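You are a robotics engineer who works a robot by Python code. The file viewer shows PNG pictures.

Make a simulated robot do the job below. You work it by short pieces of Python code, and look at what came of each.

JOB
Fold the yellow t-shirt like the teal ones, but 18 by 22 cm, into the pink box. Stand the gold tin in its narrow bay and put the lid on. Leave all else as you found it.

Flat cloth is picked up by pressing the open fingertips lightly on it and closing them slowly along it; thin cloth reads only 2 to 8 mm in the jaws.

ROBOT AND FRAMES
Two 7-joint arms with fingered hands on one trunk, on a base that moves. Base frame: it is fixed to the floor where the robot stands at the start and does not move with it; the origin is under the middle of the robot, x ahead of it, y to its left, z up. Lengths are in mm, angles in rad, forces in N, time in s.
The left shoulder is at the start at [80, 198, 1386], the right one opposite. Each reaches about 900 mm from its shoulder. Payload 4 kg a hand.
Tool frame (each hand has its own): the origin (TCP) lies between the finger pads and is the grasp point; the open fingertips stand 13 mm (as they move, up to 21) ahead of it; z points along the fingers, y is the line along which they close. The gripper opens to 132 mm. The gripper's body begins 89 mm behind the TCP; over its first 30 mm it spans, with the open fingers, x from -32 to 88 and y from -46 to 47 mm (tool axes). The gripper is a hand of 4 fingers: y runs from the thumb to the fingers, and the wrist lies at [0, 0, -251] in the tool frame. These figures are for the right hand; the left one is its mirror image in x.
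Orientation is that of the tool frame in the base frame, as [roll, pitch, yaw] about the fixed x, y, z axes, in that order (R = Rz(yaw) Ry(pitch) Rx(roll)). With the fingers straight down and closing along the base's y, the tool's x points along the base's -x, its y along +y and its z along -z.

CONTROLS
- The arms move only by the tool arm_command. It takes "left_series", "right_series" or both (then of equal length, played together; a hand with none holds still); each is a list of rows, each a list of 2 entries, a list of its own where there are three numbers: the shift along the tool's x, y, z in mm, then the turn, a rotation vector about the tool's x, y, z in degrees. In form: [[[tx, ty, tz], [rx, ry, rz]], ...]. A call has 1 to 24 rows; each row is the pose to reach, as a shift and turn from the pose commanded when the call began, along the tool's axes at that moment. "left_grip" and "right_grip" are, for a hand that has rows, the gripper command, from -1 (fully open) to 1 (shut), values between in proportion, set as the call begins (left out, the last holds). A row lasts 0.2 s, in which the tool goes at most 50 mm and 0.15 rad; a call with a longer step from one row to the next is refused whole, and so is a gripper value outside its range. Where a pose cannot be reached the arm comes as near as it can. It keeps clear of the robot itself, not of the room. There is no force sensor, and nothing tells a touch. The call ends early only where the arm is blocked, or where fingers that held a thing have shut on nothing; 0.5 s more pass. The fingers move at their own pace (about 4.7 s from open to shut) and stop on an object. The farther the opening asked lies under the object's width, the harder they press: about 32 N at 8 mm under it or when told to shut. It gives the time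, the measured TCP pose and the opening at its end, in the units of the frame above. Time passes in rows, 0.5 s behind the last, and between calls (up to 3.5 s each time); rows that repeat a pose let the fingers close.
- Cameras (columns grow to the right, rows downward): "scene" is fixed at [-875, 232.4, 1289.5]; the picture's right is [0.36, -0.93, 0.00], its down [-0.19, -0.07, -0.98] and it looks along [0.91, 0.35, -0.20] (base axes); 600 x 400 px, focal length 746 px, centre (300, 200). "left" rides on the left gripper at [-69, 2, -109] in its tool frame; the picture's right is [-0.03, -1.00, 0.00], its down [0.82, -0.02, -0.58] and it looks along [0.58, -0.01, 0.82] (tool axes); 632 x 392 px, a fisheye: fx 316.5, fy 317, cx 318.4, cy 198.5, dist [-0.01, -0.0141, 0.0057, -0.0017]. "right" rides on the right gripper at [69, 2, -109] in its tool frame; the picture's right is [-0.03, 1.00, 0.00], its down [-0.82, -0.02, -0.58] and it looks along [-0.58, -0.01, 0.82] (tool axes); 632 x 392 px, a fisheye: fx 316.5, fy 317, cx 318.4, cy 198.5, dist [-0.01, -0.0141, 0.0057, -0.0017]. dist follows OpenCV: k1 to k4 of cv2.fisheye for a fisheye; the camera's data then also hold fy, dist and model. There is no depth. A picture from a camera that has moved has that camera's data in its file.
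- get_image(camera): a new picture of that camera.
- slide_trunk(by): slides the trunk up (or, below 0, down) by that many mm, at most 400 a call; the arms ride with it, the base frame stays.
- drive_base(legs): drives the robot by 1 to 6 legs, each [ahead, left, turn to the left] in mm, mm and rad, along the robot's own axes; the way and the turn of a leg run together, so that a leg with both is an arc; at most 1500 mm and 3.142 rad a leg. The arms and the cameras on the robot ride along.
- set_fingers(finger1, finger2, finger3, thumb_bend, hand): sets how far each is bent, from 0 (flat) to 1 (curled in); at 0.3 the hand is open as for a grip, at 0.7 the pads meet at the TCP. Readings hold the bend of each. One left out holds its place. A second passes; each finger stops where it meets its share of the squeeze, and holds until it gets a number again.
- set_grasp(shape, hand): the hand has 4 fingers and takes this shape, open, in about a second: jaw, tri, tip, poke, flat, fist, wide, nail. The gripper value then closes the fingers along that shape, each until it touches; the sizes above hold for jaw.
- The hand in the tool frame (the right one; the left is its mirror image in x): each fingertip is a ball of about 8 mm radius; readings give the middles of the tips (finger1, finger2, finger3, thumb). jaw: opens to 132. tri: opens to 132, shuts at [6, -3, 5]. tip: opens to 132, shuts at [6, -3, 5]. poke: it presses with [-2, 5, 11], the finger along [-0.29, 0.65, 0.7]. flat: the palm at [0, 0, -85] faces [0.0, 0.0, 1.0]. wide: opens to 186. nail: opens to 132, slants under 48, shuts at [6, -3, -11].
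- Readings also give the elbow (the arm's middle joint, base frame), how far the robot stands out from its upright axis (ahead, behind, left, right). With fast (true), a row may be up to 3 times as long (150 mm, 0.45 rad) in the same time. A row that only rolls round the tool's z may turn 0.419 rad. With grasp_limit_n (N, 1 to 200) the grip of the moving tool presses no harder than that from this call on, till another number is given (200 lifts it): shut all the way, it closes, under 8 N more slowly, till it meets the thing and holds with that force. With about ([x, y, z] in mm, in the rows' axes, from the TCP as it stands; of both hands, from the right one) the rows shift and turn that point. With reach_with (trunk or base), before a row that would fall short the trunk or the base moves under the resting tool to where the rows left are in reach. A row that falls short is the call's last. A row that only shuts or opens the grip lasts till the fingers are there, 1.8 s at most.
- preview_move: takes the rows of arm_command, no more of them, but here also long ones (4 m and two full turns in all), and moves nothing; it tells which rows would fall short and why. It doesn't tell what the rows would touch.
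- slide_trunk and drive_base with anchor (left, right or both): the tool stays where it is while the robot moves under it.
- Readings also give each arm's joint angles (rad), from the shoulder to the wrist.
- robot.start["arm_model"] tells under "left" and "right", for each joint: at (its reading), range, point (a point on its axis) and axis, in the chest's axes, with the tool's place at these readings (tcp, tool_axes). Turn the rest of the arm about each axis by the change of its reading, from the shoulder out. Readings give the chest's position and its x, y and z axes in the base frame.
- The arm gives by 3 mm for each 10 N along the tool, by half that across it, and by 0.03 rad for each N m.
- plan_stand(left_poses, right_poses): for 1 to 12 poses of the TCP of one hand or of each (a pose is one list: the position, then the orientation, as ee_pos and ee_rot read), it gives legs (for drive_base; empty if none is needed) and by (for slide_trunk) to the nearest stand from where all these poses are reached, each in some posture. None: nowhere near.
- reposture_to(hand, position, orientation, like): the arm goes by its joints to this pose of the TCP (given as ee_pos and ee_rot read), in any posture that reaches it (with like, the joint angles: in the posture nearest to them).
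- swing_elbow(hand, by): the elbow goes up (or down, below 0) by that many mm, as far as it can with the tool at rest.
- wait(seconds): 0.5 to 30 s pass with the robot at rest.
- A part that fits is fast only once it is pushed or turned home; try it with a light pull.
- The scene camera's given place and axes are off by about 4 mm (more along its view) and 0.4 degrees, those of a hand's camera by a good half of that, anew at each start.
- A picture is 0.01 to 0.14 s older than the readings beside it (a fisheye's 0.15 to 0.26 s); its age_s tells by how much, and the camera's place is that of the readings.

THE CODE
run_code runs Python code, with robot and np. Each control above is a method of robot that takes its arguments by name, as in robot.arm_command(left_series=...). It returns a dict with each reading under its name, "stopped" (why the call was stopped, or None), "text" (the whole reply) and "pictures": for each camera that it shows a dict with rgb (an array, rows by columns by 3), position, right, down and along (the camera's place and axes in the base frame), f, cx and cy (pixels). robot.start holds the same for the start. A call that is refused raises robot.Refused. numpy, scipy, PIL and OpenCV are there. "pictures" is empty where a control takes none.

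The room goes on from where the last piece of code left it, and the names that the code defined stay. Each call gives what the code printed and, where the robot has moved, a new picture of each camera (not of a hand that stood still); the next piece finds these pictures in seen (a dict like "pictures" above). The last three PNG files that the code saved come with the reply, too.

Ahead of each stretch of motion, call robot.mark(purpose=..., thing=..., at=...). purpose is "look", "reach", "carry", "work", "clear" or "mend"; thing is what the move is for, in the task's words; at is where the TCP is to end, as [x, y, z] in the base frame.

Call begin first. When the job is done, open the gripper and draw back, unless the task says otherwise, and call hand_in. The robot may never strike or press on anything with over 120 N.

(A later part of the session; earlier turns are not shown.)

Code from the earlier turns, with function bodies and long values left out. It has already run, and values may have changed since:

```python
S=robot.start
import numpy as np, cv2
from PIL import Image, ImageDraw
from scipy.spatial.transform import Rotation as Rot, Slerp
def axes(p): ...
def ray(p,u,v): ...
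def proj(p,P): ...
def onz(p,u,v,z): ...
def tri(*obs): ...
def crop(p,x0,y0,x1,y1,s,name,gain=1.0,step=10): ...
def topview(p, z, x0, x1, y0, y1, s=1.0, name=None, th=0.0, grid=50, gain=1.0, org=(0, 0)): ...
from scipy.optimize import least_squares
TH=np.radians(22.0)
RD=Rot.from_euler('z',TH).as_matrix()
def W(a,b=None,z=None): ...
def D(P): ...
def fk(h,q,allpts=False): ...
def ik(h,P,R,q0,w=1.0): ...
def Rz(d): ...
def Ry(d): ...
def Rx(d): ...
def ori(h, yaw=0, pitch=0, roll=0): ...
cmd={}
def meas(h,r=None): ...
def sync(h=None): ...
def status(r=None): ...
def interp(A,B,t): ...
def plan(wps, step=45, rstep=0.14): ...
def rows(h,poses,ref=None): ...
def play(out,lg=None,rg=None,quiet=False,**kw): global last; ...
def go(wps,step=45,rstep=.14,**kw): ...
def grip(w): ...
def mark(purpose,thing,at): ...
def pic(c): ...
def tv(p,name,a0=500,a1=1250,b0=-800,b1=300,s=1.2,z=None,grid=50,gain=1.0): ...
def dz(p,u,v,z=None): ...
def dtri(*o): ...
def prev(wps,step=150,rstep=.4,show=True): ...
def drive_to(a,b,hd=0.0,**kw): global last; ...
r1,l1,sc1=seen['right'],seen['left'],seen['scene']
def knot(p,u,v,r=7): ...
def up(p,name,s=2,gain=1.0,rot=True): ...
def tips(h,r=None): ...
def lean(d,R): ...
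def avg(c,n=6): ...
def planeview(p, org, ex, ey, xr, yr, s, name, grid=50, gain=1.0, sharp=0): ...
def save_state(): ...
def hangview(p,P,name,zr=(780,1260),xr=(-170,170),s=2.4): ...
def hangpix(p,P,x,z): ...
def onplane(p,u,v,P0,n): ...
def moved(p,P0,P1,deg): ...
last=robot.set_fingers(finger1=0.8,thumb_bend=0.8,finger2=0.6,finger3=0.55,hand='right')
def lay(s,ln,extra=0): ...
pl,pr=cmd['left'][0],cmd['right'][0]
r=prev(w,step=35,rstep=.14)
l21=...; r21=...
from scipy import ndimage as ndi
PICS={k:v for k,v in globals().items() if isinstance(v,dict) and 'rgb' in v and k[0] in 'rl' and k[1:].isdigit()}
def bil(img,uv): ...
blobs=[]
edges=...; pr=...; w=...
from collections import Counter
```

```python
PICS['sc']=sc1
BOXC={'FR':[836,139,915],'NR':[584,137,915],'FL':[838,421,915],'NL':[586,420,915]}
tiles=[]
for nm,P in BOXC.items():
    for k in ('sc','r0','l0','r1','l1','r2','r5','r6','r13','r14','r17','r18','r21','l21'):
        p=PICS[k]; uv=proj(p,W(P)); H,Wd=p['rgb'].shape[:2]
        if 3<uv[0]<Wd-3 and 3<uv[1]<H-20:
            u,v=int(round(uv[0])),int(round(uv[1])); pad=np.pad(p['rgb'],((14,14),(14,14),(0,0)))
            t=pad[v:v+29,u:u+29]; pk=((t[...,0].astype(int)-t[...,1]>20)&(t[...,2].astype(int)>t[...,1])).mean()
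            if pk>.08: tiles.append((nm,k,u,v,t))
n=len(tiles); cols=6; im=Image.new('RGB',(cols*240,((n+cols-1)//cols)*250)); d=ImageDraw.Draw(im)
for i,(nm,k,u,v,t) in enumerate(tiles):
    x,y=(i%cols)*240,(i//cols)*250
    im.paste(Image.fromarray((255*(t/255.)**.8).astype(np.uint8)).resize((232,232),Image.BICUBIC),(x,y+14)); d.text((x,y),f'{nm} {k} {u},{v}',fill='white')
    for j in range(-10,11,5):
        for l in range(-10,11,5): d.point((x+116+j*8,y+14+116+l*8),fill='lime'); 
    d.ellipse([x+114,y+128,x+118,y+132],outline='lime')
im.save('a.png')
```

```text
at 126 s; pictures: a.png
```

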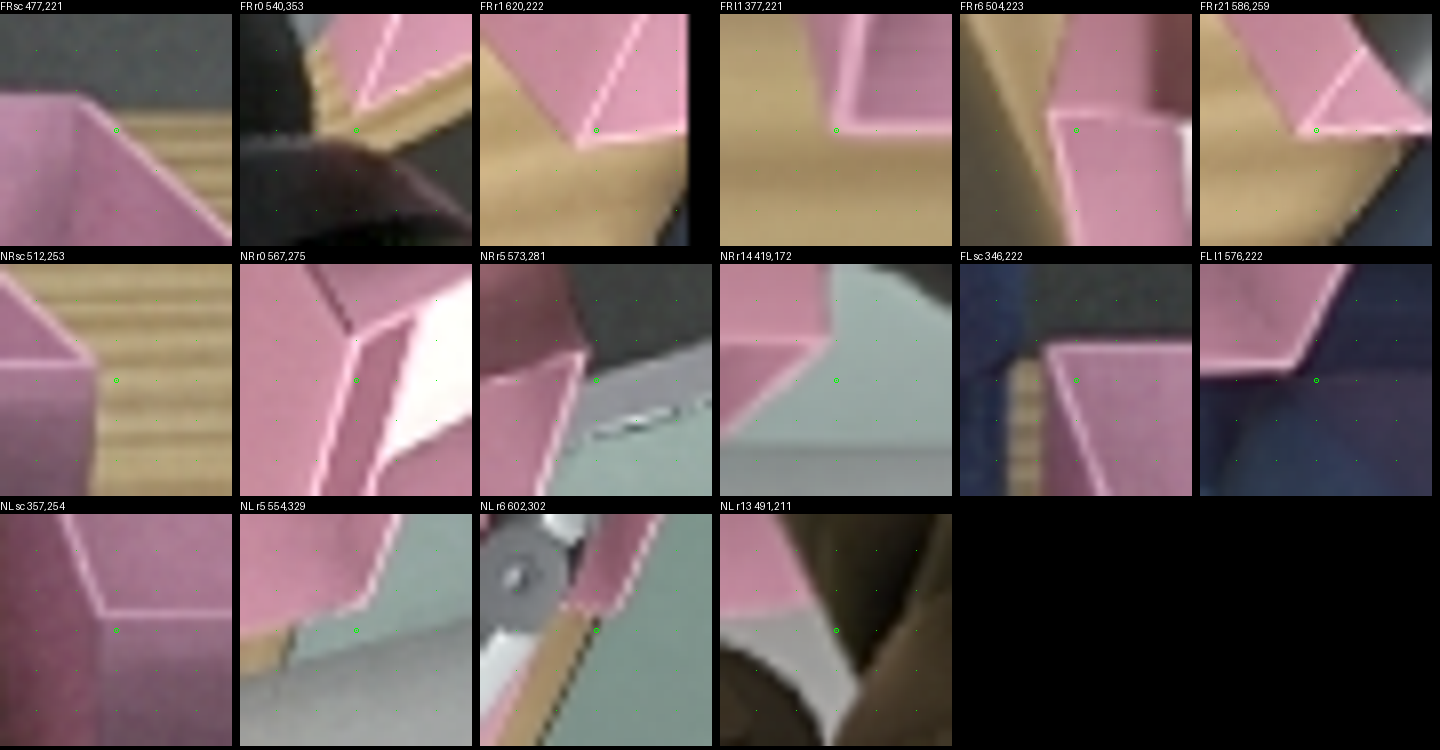

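```python
PT={'FR':[('sc',472.7,217.3),('r0',540.5,350.5),('r1',618.1,223.6),('l1',377.75,220.9),('r6',501,221),('r21',584,259.4)],
'NR':[('sc',509,250.9),('r0',566.9,270.1),('r5',571.25,277.9),('r14',417.9,167.25)],
'FL':[('sc',342.75,218),('l1',573.4,220.5)],'NL':[('sc',355.4,251.9),('r5',555,325.75),('r6',604.75,299.25)],
'k1':[('r1',304.4,58.4),('l1',39.6,69.8)],'k2':[('r1',304.75,91.7),('l1',43.4,94)],
'Atip':[('r2',329,51),('r3',309,107),('r1',432,79.5),('l1',106.5,67.5),('l2',184,197)],
'Blow':[('r2',433,180),('l2',318.5,170.5),('l3',376,99.5),('l1',183.5,152)],
'ctip':[('r21',427.3,146.3),('l21',218.3,147)],'hemL':[('sc',508.7,206.3),('l18',195,21)]}
for j in range(3): PT['t%d'%j]=[(k,*uv) for k,jj,uv,_ in blobs if jj==j and k in('r1','r9','r21','l10','l13')]
for nm,a,sg in(('front',0,0),): 
    edges=[e for e in edges if e[0]!='sc']+[('sc','front',np.array(u)) for u in((330,314.7),(450,313.8),(599,312.5))]+[('sc','far',np.array(u)) for u in((520,218.6),(599,218.2))]
def adj(p,c,extra=None):
    A=axes(p); r=np.radians(c[3:6])+(0 if extra is None else np.radians(extra))
    A2=Rot.from_rotvec(r).as_matrix()@A; q=dict(p); q['position']=np.array(p['position'])+A.T@c[:3]
    q['right'],q['down'],q['along']=A2; return q
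def camrays(p,uvs): return np.array([axes(p)@ray(p,*u)[1] for u in uvs])
def bundle(PT,edges,cons=None):
    keys=sorted({k for v in PT.values() for k,_,_ in v}|{e[0] for e in edges}); names=list(PT)
    E={}
    for k,nm,u in edges: E.setdefault((k,nm),[]).append(u)
    E={kk:camrays(PICS[kk[0]],v) for kk,v in E.items()}
    X0=[D(tri(*[(PICS[k],u,v) for k,u,v in PT[n]])[0]) for n in names]
    PR={n:[(k,camrays(PICS[k],[(u,v)])[0]) for k,u,v in PT[n]] for n in names}
    AX={k:axes(PICS[k]) for k in keys}
    x0=np.r_[np.zeros(18),[803,557,1258,0],np.ravel(X0),np.zeros(3*len(keys))]
    def f(x):
        C={'r':x[0:6],'l':x[6:12],'s':x[12:18]}; zd,af,ab,yw=x[18:22]; X=dict(zip(names,x[22:22+3*len(names)].reshape(-1,3))); ex=x[22+3*len(names):].reshape(-1,3)
        cam={}
        for k,e in zip(keys,ex):
            c=C[k[0]]; A=AX[k]; cam[k]=(D(PICS[k]['position']+A.T@c[:3]),Rot.from_rotvec(np.radians(c[3:]+e*(k!='sc'))).as_matrix()@A@RD)
        r=[x[0:3]/2.3,x[3:6]/.25,x[6:9]/2.3,x[9:12]/.25,x[12:15]/5,x[15:18]/.4,ex.ravel()/.09]
        t=np.array([-np.sin(np.radians(yw)),np.cos(np.radians(yw)),0])
        for (k,nm),d in E.items():
            o,A=cam[k]; n=np.cross(np.array([af if nm=='front' else ab,0,zd])-o,t); n/=np.linalg.norm(n)
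            r.append((d@A)@n*PICS[k]['f']/.5*min(1,np.sqrt(4/len(d))))
        for n in names:
            for k,d in PR[n]:
                o,A=cam[k]; v=A@(X[n]-o); v/=np.linalg.norm(v); r.append((v-d)*PICS[k]['f']/.7)
        r.append(np.array([X['k1'][2]-zd,X['k2'][2]-zd,X['FR'][2]-X['NR'][2],X['FR'][2]-X['FL'][2],X['FR'][2]-X['NL'][2]])/.3)
        if cons: r.append(cons(X,zd))
        return np.concatenate(r)
    s=least_squares(f,x0,loss='soft_l1',f_scale=1.5,max_nfev=30)
    sd=np.sqrt(np.diag(np.linalg.inv(s.jac.T@s.jac)))
    with np.printoptions(precision=2):
        print('cams',s.x[:18].reshape(3,6),'sd',sd[:18].reshape(3,6)); print('desk z,front,far,yaw',s.x[18:22],sd[18:22],'rms',np.sqrt(np.mean(s.fun**2)))
    X=dict(zip(names,s.x[22:22+3*len(names)].reshape(-1,3))); print(X)
    return {'r':s.x[0:6],'l':s.x[6:12],'s':s.x[12:18]},s.x[18:22],X
CAL,desk,XP=bundle(PT,edges)
```

```text
cams [[-0.54  0.98 -0.72 -0.01  0.11  0.16]
 [-0.53  0.61 -1.41  0.12 -0.26  0.26]
 [ 0.17 -3.87 -0.24  0.65 -0.03  0.02]] sd [[0.71 0.69 0.56 0.06 0.06 0.05]
 [0.64 0.75 0.56 0.06 0.07 0.06]
 [4.24 3.05 4.23 0.12 0.15 0.13]]
desk z,front,far,yaw [ 797.93  557.52 1266.35    0.71] [0.7  0.34 1.04 0.07] rms 0.34896382455421704
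{'FR': array([843.4, 144.4, 907.7]), 'NR': array([585.7, 140.3, 907.6]), 'FL': array([839.6, 428.1, 907.7]), 'NL': array([581.4, 422.3, 907.7]), 'k1': array([ 678. , -339.5,  797.9]), 'k2': array([ 717.6, -340.4,  797.9]), 'Atip': array([ 698. , -192.4,  803.8]), 'Blow': array([820.6, -90.3, 809.2]), 'ctip': array([ 763.3, -141.6,  826.3]), 'hemL': array([956.5,  32.9, 905.4]), 't0': array([ 718.8, -580.6,  854.4]), 't1': array([ 721.6, -638.8,  850.1]), 't2': array([ 720.9, -695.5,  854. ])}
at 126 s; pictures: none, as the robot has not moved
```

```python
RAW=dict(PICS)
def cal(p,c): return adj(p,CAL[c[0] if c!='scene' else 's'])
_get=lambda c: robot.get_image(camera=c)['pictures'][c]
def pic(c):
    p=_get(c); q=cal(p,c); q['raw']=p; return q
def avg(c,n=3):
    ps=[_get(c) for _ in range(n)]; p=dict(ps[-1]); p['rgb']=np.mean([q['rgb'].astype(np.float32) for q in ps],0).round().astype(np.uint8)
    q=cal(p,c); q['raw']=p; return q
ZD=798.5
R,L=cal(r21,'r'),cal(l21,'l')
def sweep(pa,pb,a,b,zs=np.arange(795,845,1.),r=14):
    best=[]
    for z in zs:
        A=topview(pa,z,a-r,a+r,b-r,b+r,1.5,None,TH).astype(np.float32)[...,:2].mean(2); B=topview(pb,z,a-r,a+r,b-r,b+r,1.5,None,TH).astype(np.float32)[...,:2].mean(2)
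        A=np.log(A+5);B=np.log(B+5); A=cv2.GaussianBlur(A,(0,0),1.2)-cv2.GaussianBlur(A,(0,0),6); B=cv2.GaussianBlur(B,(0,0),1.2)-cv2.GaussianBlur(B,(0,0),6)
        best.append((A*B).sum()/np.sqrt((A*A).sum()*(B*B).sum()))
    i=int(np.argmax(best)); return zs[i],round(float(best[i]),2)
for nm,a,b in [('armhole R on body',738,-300),('sleeve R stitch',715,-355),('side R',900,-312),('hemL',1000,5),('collar tip',755,-140),('front collar L',710,-145),('front collar R',710,-225),('armhole L flap',705,-47),('shoulder R',672,-298),('sleeve L',710,40)]:
    print(nm,sweep(R,L,a,b))
```

```text
armhole R on body (np.float64(800.0), 0.21)
sleeve R stitch (np.float64(810.0), 0.89)
side R (np.float64(802.0), 0.31)
hemL (np.float64(812.0), 0.91)
collar tip (np.float64(824.0), 0.6)
front collar L (np.float64(814.0), 0.65)
front collar R (np.float64(829.0), 0.31)
armhole L flap (np.float64(818.0), 0.25)
shoulder R (np.float64(832.0), 0.58)
sleeve L (np.float64(831.0), 0.62)
at 126 s; pictures: none, as the robot has not moved
```

```python
T=np.array([743,-124,826.5]); Rl=ori('left',-84,0)
w=[dict(left=(T+[-5,15,70],Rl),right=([680,-345,990],ori('right',45,8)),step=30,rstep=.13),dict(left=(T,Rl),step=14)]
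r=prev(w,step=30,rstep=.13)
if 'every row' in r['text']:
    mark('reach','yellow t-shirt',T)
    go(w,lg=grip(46)); l22,r22=avg('left'),avg('right'); up(l22,'a.png',gain=1.3); up(r22,'b.png',gain=1.1); print(tips('left'))
```

```text
16 rows: every row is in reach
left [ 743.1 -124.4  826.2] ypr [-84.1   0.1   0.1] w 47.0 jaw q [-0.38, 0.15, 0.47, 1.0, 0.65, -1.98, -2.02] elb [ 454.2  -13.1 1099. ] cmd err [ 0.1 -0.4 -0.3]
right [ 679.8 -344.6  990. ] ypr [44.8  8.1 -0.1] w 125.0 jaw q [0.05, -0.47, 1.11, 1.45, 2.14, 2.65, -0.31] elb [ 370.3 -356.7 1118. ] cmd err [-0.2  0.4  0. ]
base [ 237.  -153.7] 0.5 chest z 1380.2 t 130.7 stopped None
[[ 711.3 -109.5  821. ]
 [ 714.  -145.6  821.6]
 [ 776.  -139.3  821.9]
 [ 771.9 -103.8  820.8]]
at 131 s; pictures: scene, right, left, a.png, b.png
```

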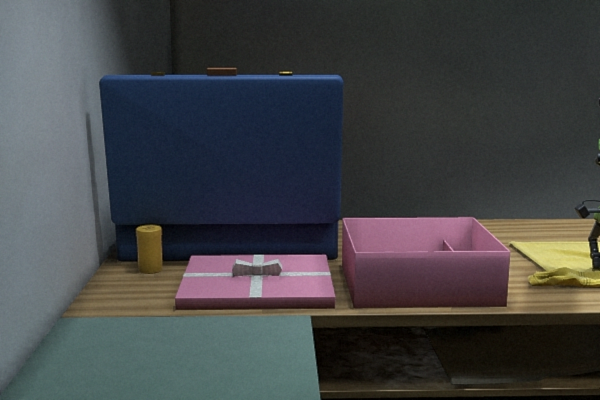

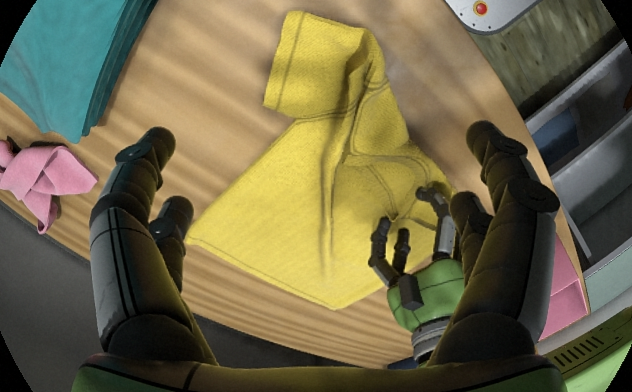

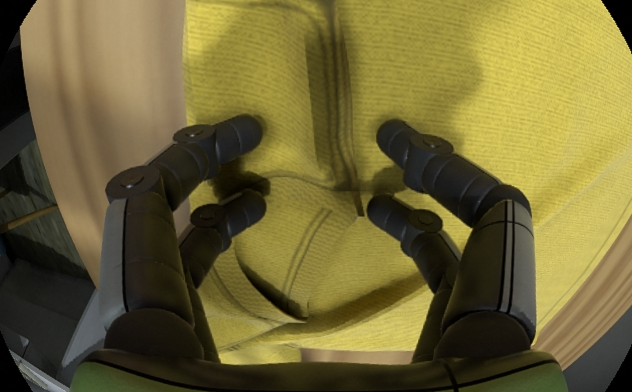

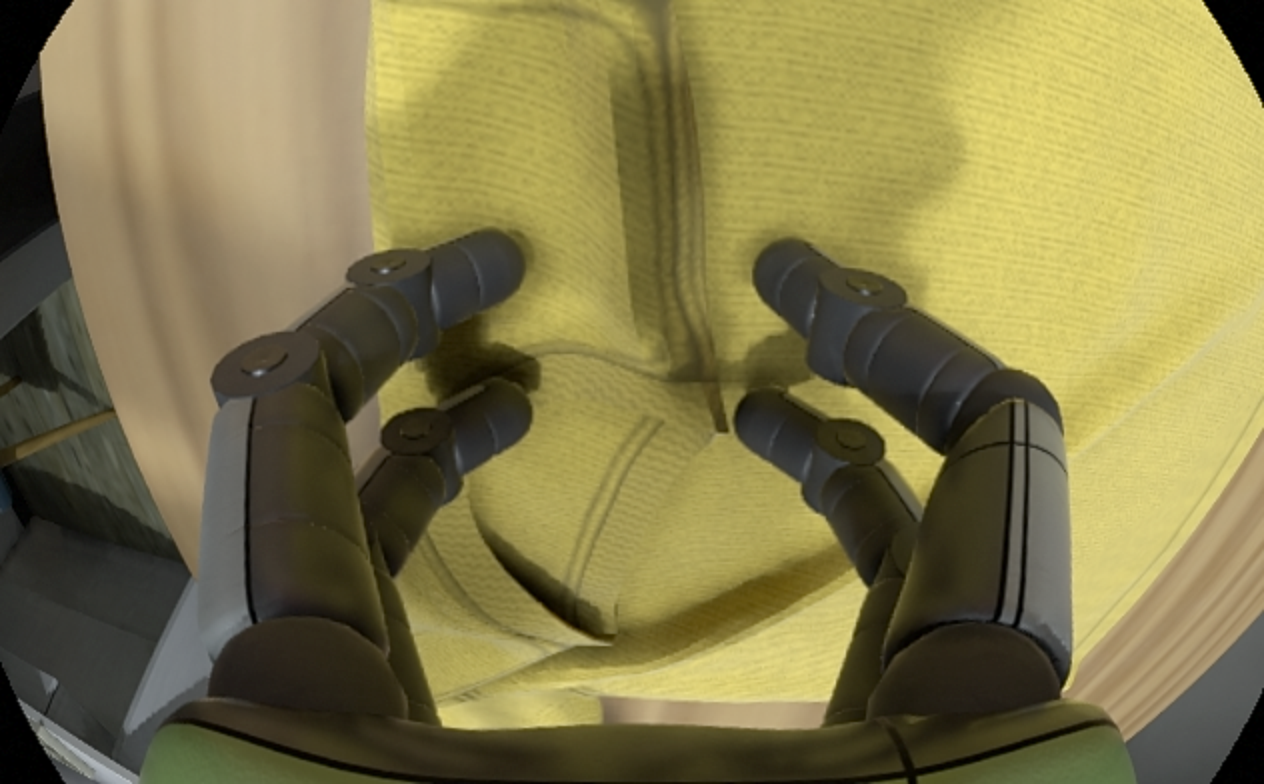

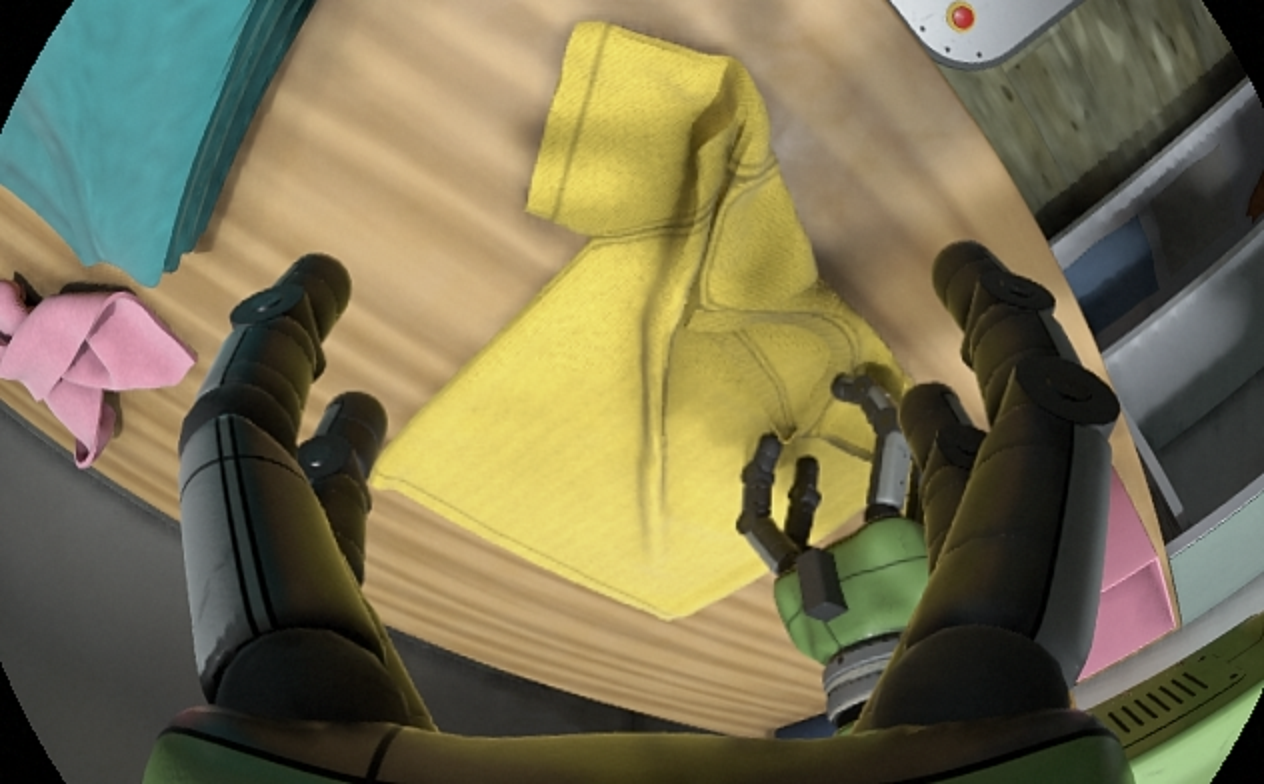

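```python
T2=T+[-2,0,-2.5]
mark('work','yellow t-shirt',[720,-116,865])
go([dict(left=(T2,None),n=1),dict(left=(T2,None),n=8),dict(left=([722,-117,865],None),step=12)],lg=1)
print(last['left_fingertips'])
l23,r23=avg('left'),avg('right'); up(l23,'a.png',gain=1.3); crop(r23,250,0,500,330,4,'b.png',1.0)
```

```text
left [ 721.9 -117.2  864.8] ypr [-84.    0.1   0.2] w 0.0 jaw q [-0.38, 0.01, 0.62, 1.12, 0.76, -2.17, -1.91] elb [ 433.4   -5.8 1098. ] cmd err [-0.1 -0.2 -0.2]
right [ 679.7 -344.8  990.3] ypr [44.8  8.1 -0.1] w 125.0 jaw q [0.06, -0.47, 1.11, 1.45, 2.14, 2.66, -0.31] elb [ 370.7 -355.8 1118. ] cmd err [-0.3  0.2  0.3]
base [ 237.  -153.7] 0.5 chest z 1380.2 t 133.8 stopped None
[[-17.8, 8.1, 5.8], [17.3, 6.1, 6.8], [17.6, -7.7, 5.4], [-17.8, -6.9, 6.5]]
at 134 s; pictures: scene, left, a.png, b.png
```

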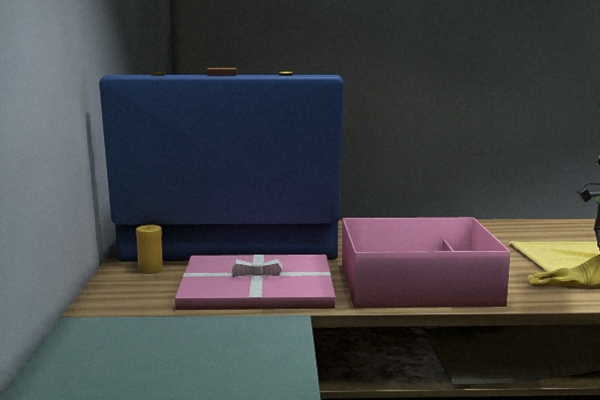

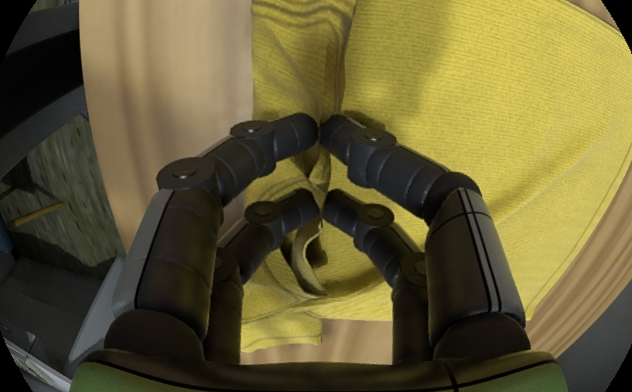

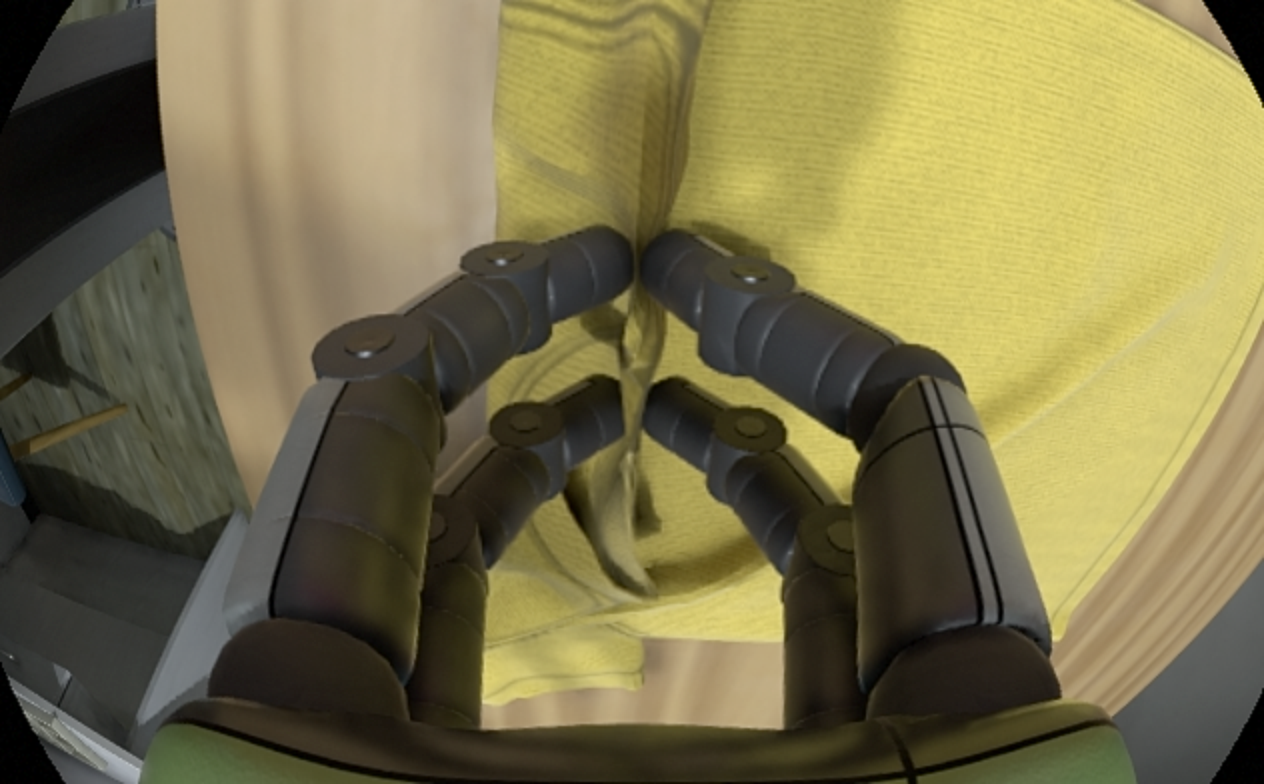

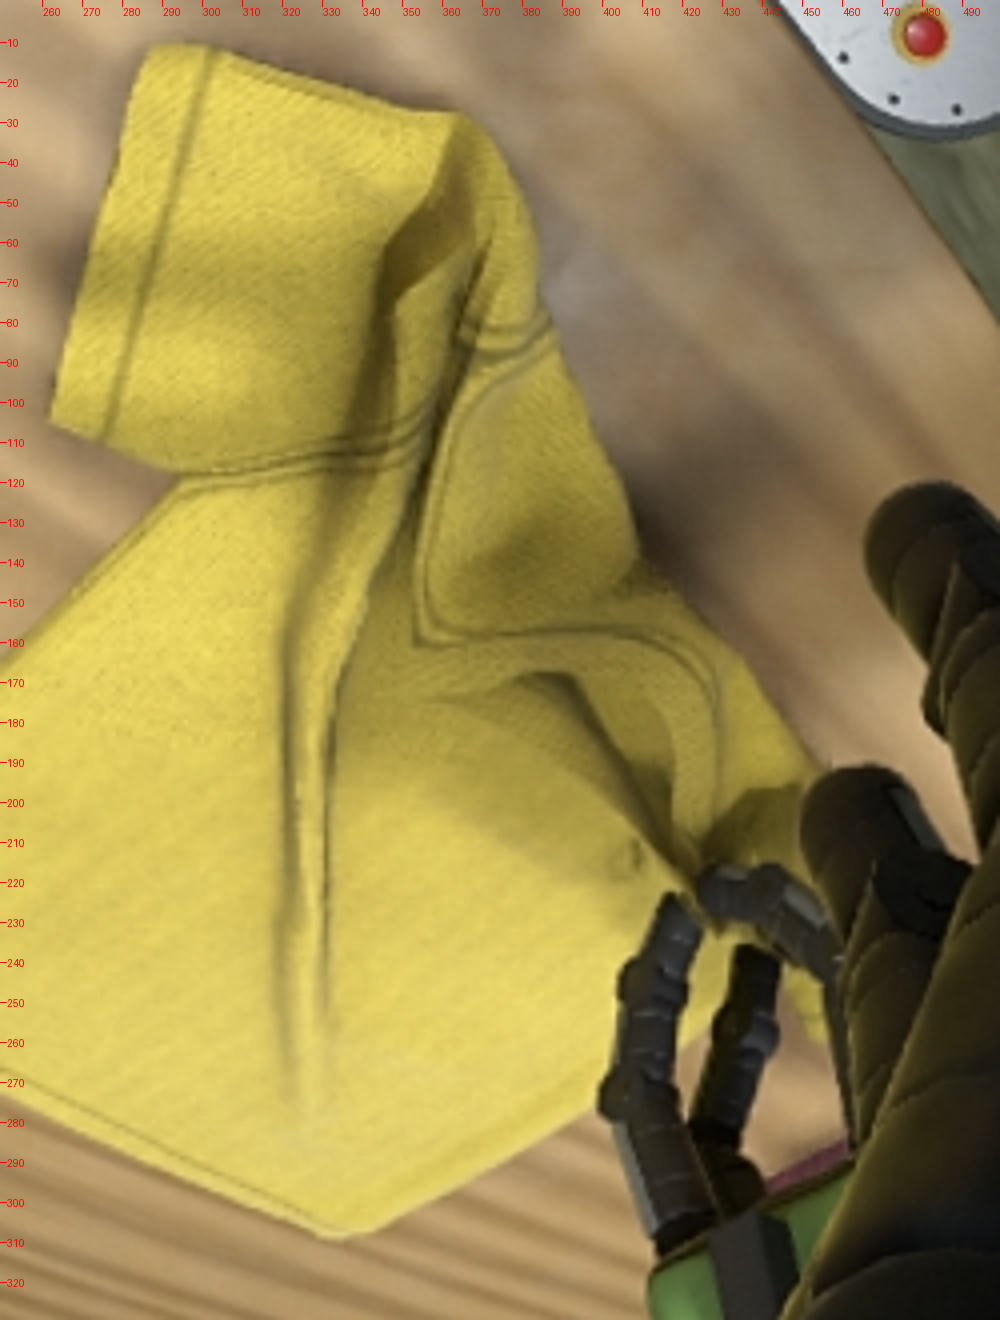

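```python
w=[dict(left=([680,-102,884],lean(8,ori('left',-87,0))),step=18),dict(left=([625,-82,862],lean(18,ori('left',-90,0))),step=18),dict(left=([590,-68,828],lean(22,ori('left',-90,0))),step=14)]
r=prev(w,step=18,rstep=.13)
if 'every row' in r['text']:
    mark('work','yellow t-shirt',[590,-68,828])
    go(w); print(last['left_fingertips'])
    l24,r24=avg('left'),avg('right'); up(l24,'a.png',gain=1.2); tv(r24,'b.png',520,1060,-480,160,2,z=810)
```

```text
11 rows: every row is in reach
left [589.3 -68.2 827.7] ypr [-90.    0.1  22. ] w 0.0 jaw q [-0.55, -0.66, 0.5, 1.8, 0.26, -1.56, -2.12] elb [ 230.6   90.2 1076. ] cmd err [-0.7 -0.2 -0.3]
right [ 679.7 -344.5  990.3] ypr [44.8  8.1 -0.1] w 125.0 jaw q [0.06, -0.46, 1.11, 1.45, 2.14, 2.65, -0.31] elb [ 371.6 -356.2 1118. ] cmd err [-0.3  0.5  0.3]
base [ 237.  -153.7] 0.5 chest z 1380.1 t 140.3 stopped None
[[-17.7, 7.6, 6.6], [17.6, 6.6, 6.0], [18.2, -3.0, 1.9], [-21.0, -2.7, 4.2]]
at 140 s; pictures: scene, left, a.png, b.png
```

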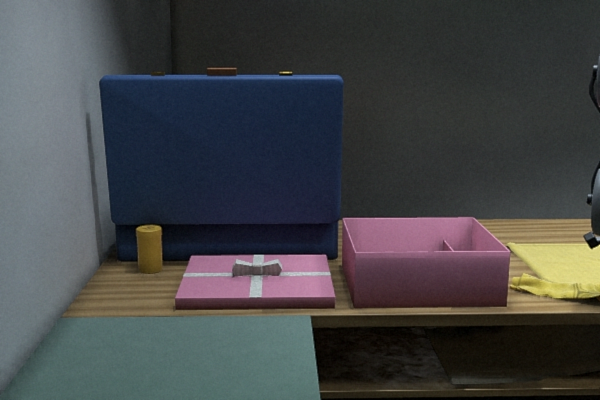

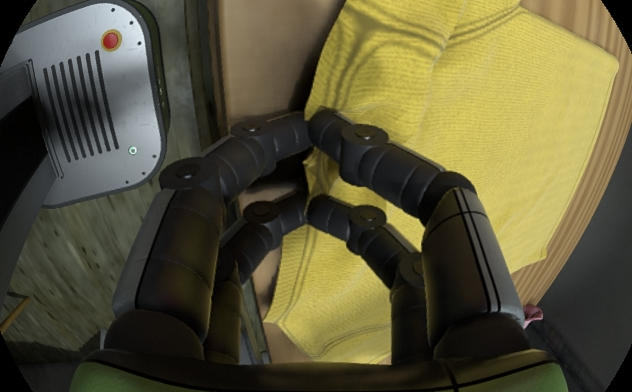

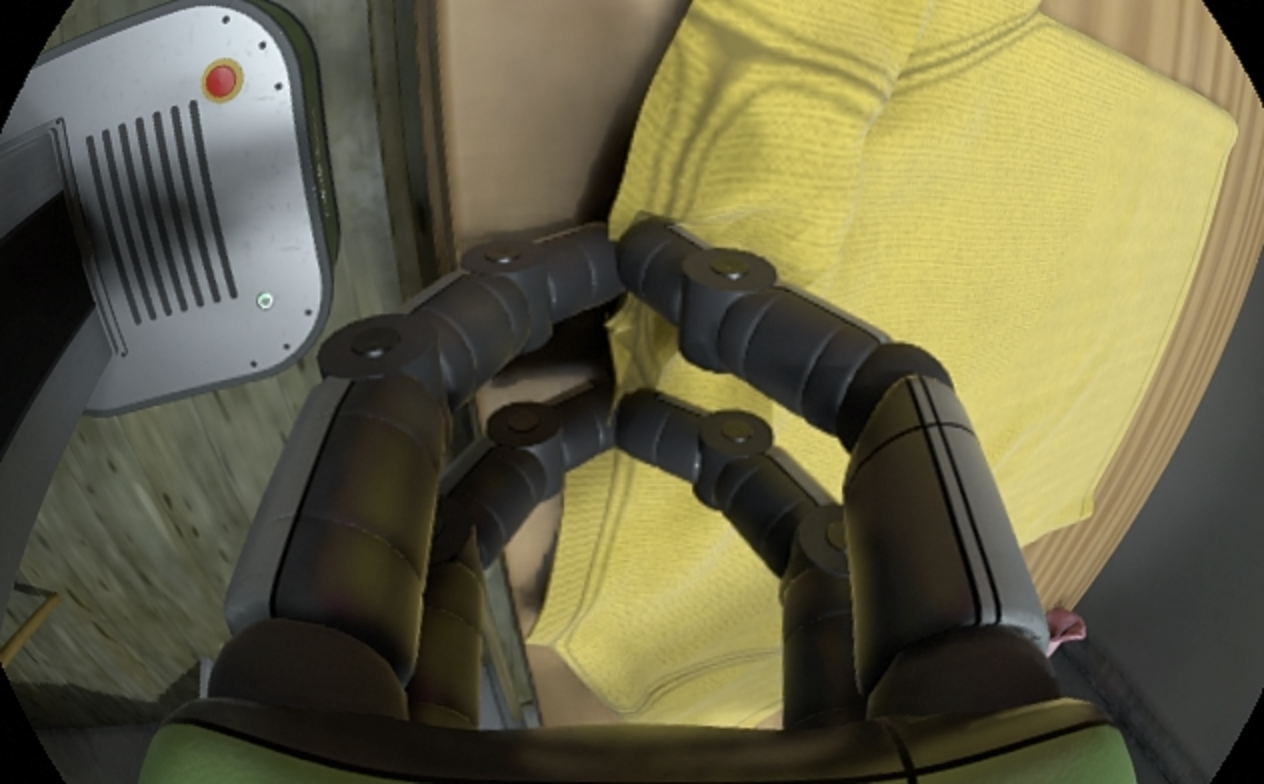

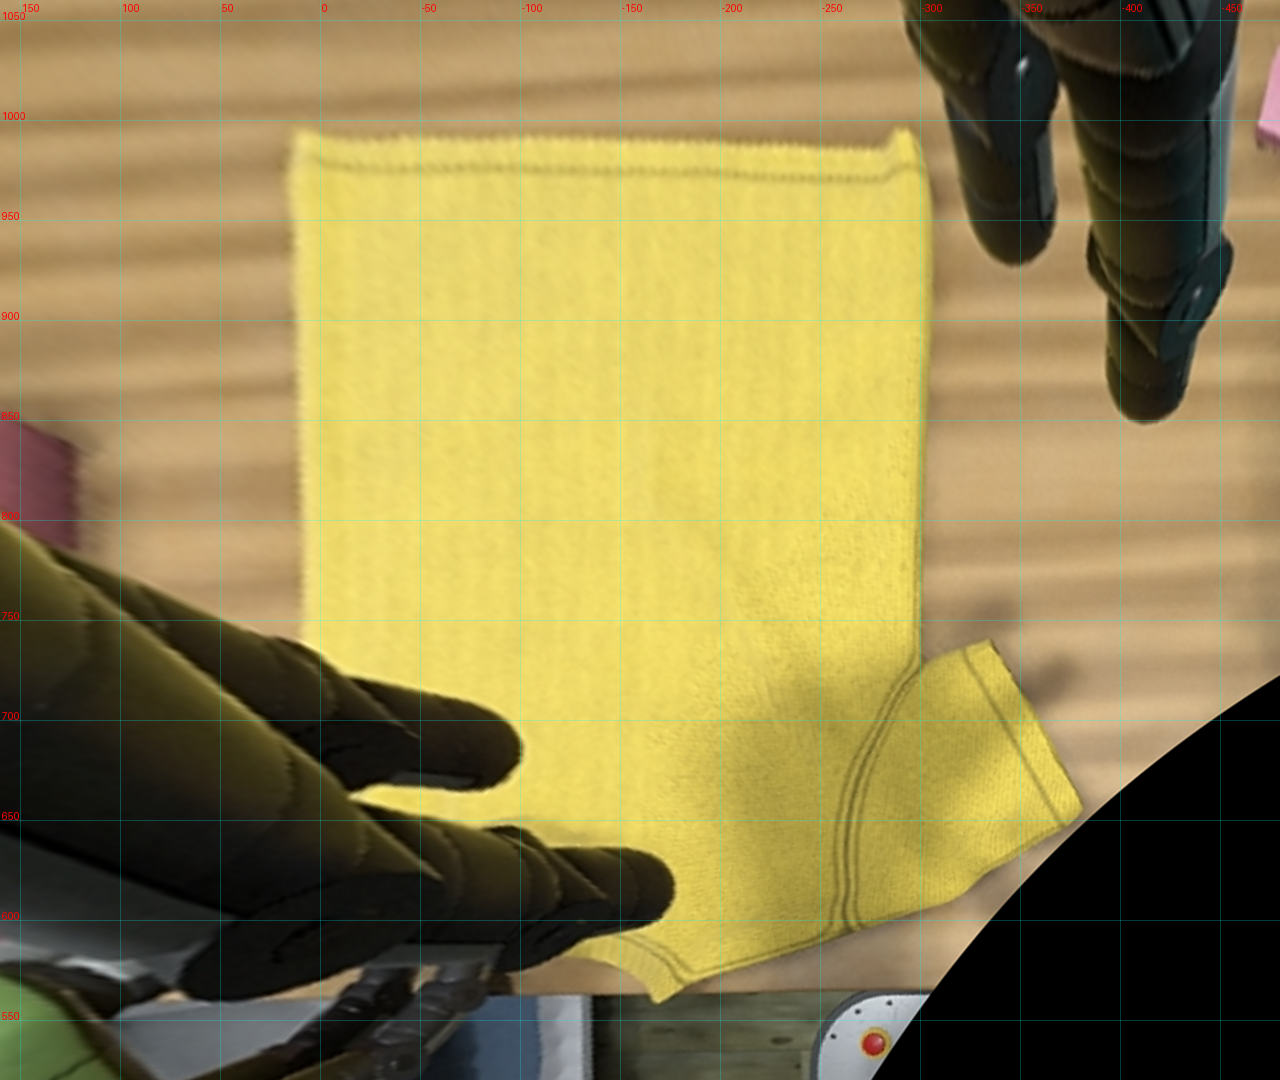

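```python
mark('reach','yellow t-shirt',[640,30,950])
p=cmd['left'][0]
w=[dict(left=(p+[-8,0,8],lean(14,ori('left',-90,0))),n=4),dict(left=(p+[-5,8,55],lean(8,ori('left',-85,0))),step=20),dict(left=([640,30,960],ori('left',-55,3)),step=30)]
r=prev(w,step=18,rstep=.13)
if 'every row' in r['text']:
    go(w,lg=grip(100))
    l25,r25=avg('left'),avg('right'); tv(l25,'a.png',520,1060,-400,160,2,z=810); up(l25,'b.png')
```

```text
12 rows: every row is in reach
left [640.6  29.  959.8] ypr [-55.1   3.1   0.2] w 99.6 jaw q [-0.02, -0.6, 1.17, 1.43, 1.08, -2.56, -1.48] elb [ 337.2   41.7 1119. ] cmd err [ 0.6 -1.  -0.2]
right [ 680.  -344.4  990.2] ypr [44.8  8.1 -0.1] w 125.0 jaw q [0.06, -0.46, 1.11, 1.45, 2.14, 2.65, -0.31] elb [ 371.6 -356.2 1118. ] cmd err [-0.   0.6  0.2]
base [ 237.  -153.7] 0.5 chest z 1380.1 t 143.9 stopped None
at 144 s; pictures: scene, left, a.png, b.png
```

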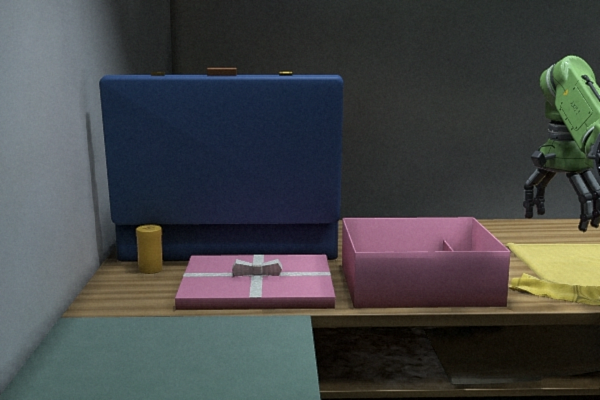

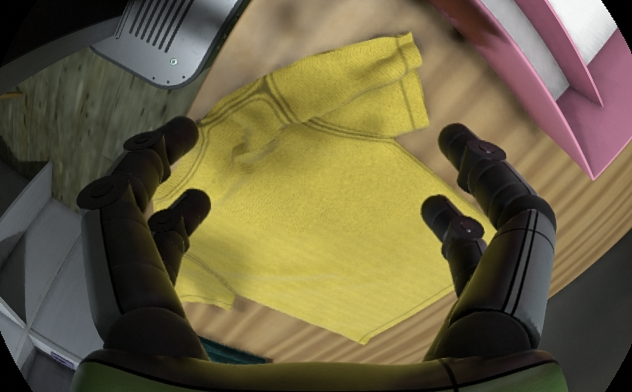

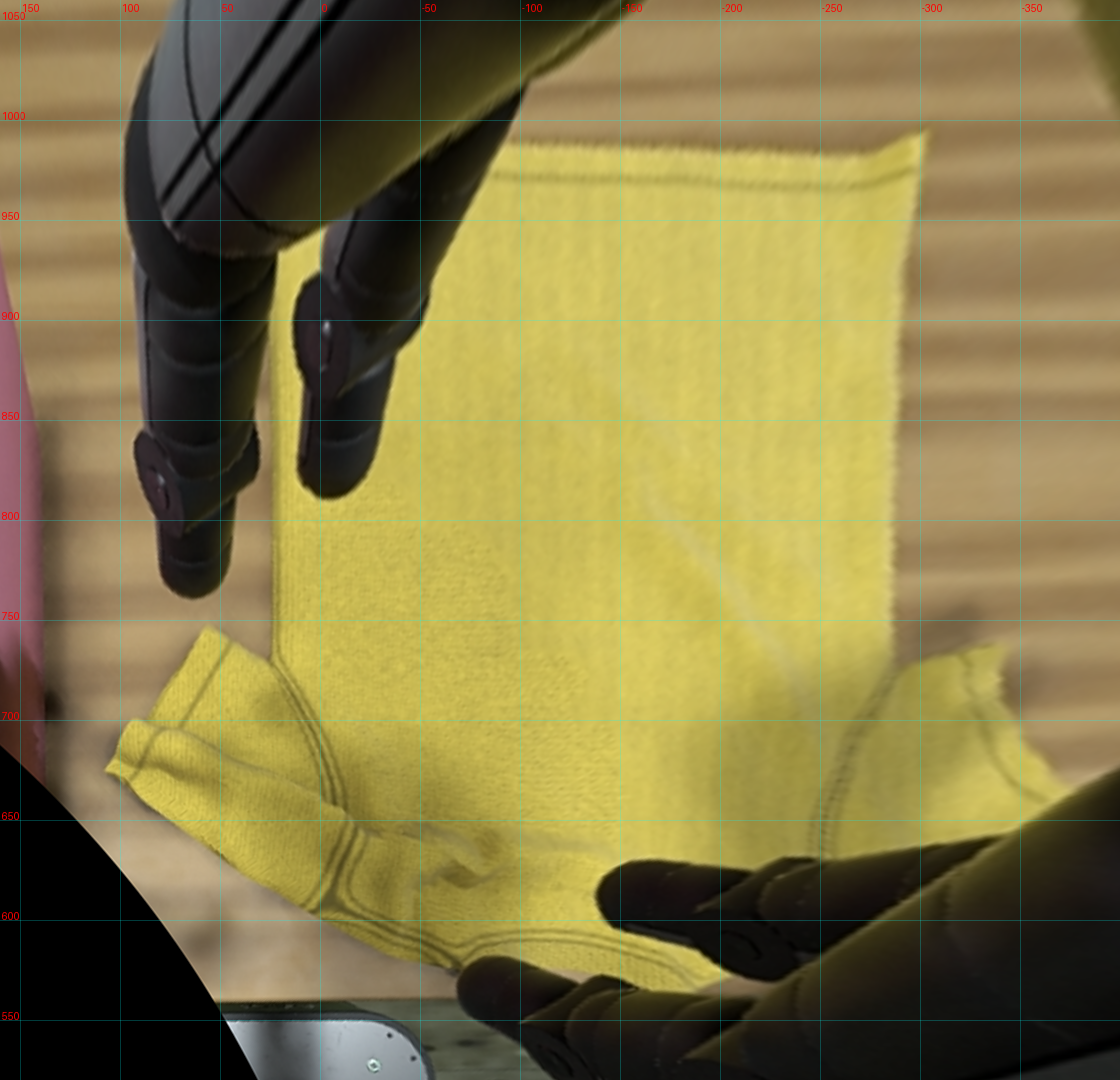

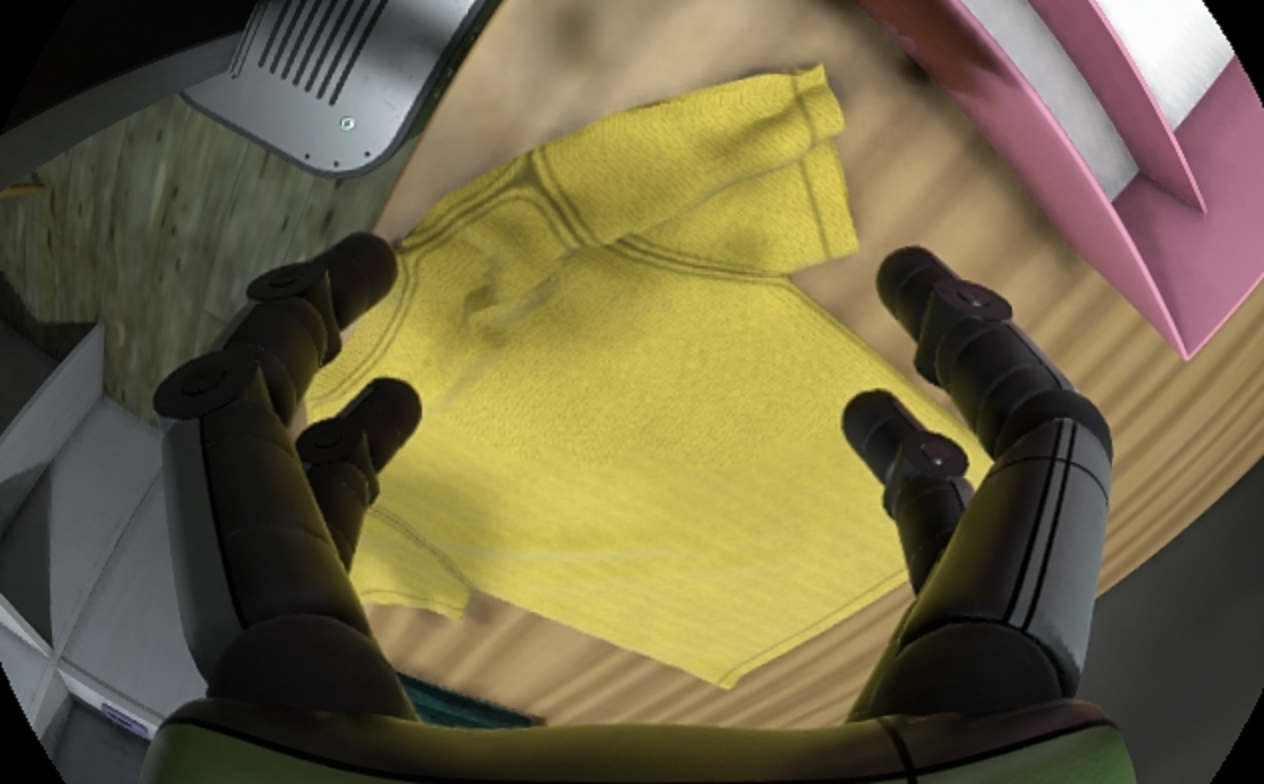

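```python
tv(r25,'a.png',520,1060,-400,160,2,z=807); tv(l25,'b.png',520,1060,-400,160,2,z=807)
for nm,a,b in [('hem mid',975,-140),('hem R',975,-290),('armpit R',725,-290),('armhole R',680,-265),('side R',850,-297),('side L',780,18),('hemL',975,5),('collar',590,-150)]:
    print(nm,sweep(r25,l25,a,b))
```

```text
hem mid (np.float64(803.0), 0.86)
hem R (np.float64(812.0), 0.66)
armpit R (np.float64(805.0), 0.63)
armhole R (np.float64(805.0), 0.57)
side R (np.float64(804.0), 0.86)
side L (np.float64(804.0), 0.82)
hemL (np.float64(813.0), 0.45)
collar (np.float64(805.0), 0.31)
at 144 s; pictures: a.png, b.png
```

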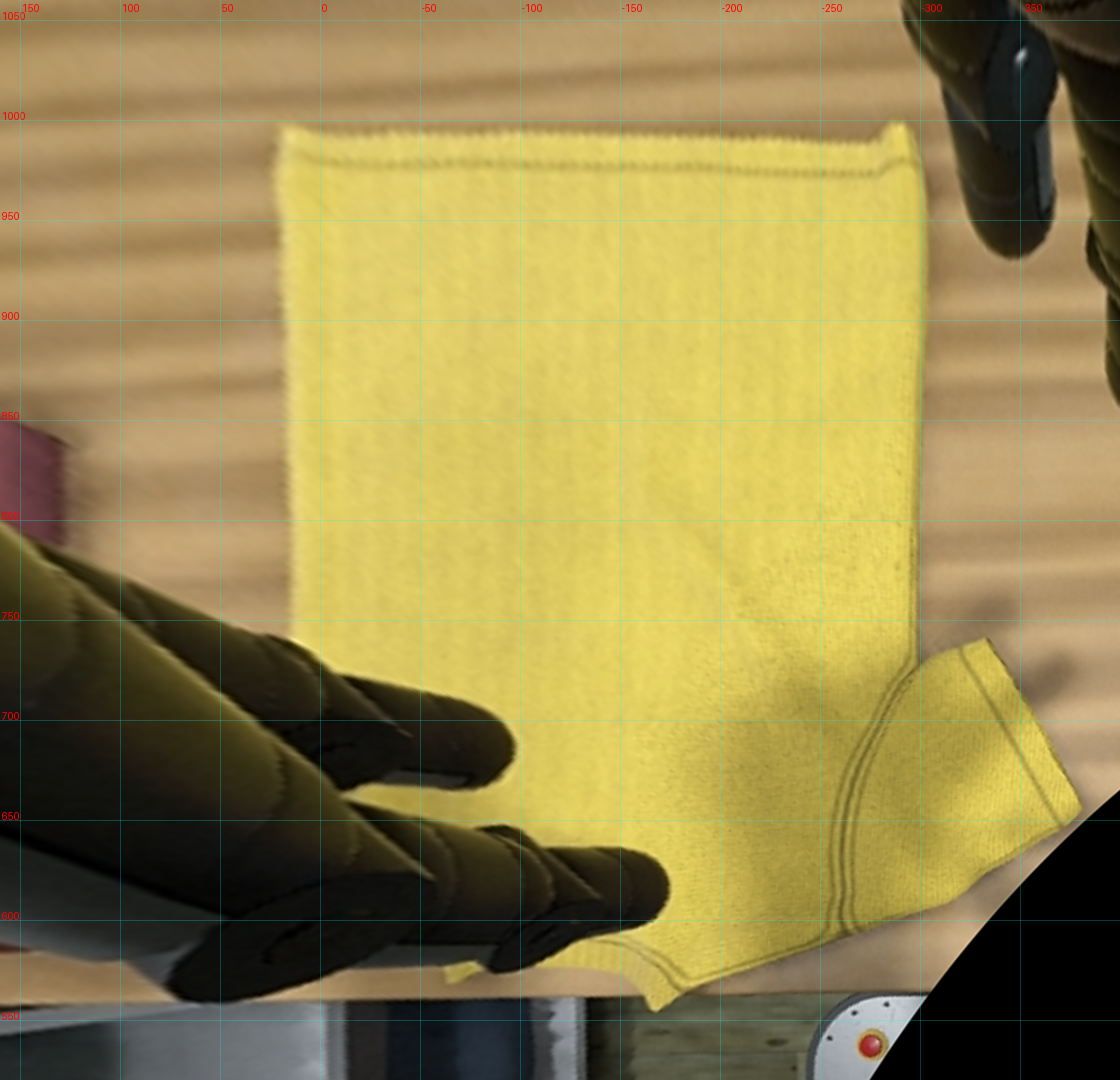

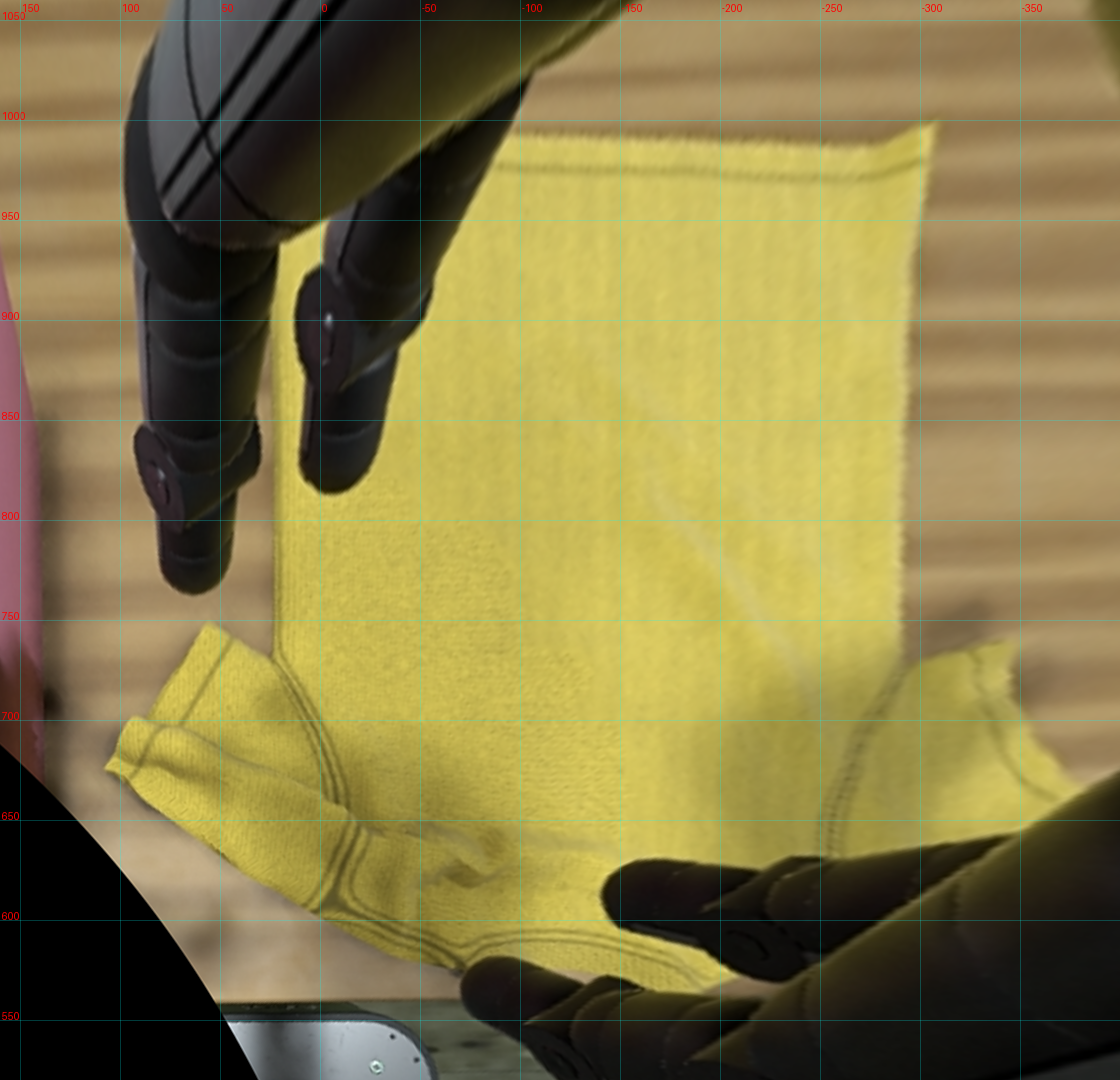

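```python
def tool_pt(h,u,v,xplane):
    p=cal(S['pictures'][h],h); P0,Rt=meas(h,S); o,d=ray(p,u,v); o=Rt.T@(D(o)-P0); d=Rt.T@D(d)
    return o+d*(xplane-o[0])/d[0]
print('open47 L: PIP',tool_pt('left',132,181,-28),'DIP',tool_pt('left',194,133,-27),'outer',tool_pt('left',106,192,-28),tool_pt('left',103,300,-22),'tip',tool_pt('left',247,130,-18))
print('open47 L right side outer',tool_pt('left',531,205,-20),tool_pt('left',535,300,-20))
print('shut L: PIP',tool_pt('left',185,172,-28),'DIP',tool_pt('left',251,129,-27),'outer',tool_pt('left',156,180,-28),tool_pt('left',115,305,-22))
print('open76 R: outer',tool_pt('right',91,215,20),'PIP',tool_pt('right',527,191,28),tool_pt('right',553,205,28))
print('box right wall base',dz(l25,455,42,ZD),dz(l25,430,10,ZD),dz(l25,530,110,ZD), 'rim',dz(l25,593,178,907.7),dz(l25,475,5,907.7))
```

```text
open47 L: PIP [-28.   51.8 -46. ] DIP [-27.   44.5 -13.2] outer [-28.   57.9 -51.5] [-22.   44.5 -80.7] tip [-18.   30.5   9.5]
open47 L right side outer [-20.  -67.6 -41.7] [-20.  -47.2 -77.8]
shut L: PIP [-28.   36.9 -41.4] DIP [-27.   24.3 -10.6] outer [-28.   44.2 -45.5] [-22.   41.  -81.2]
open76 R: outer [ 20.  -72.7 -45.5] PIP [ 28.   57.  -48.6] [ 28.   62.5 -55.3]
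box right wall base [714.4 130.2 798.5] [677.9 134.9 798.5] [830.3 146.5 798.5] rim [841.8 142.9 907.7] [659.7 136.9 907.7]
at 144 s; pictures: none, as the robot has not moved
```

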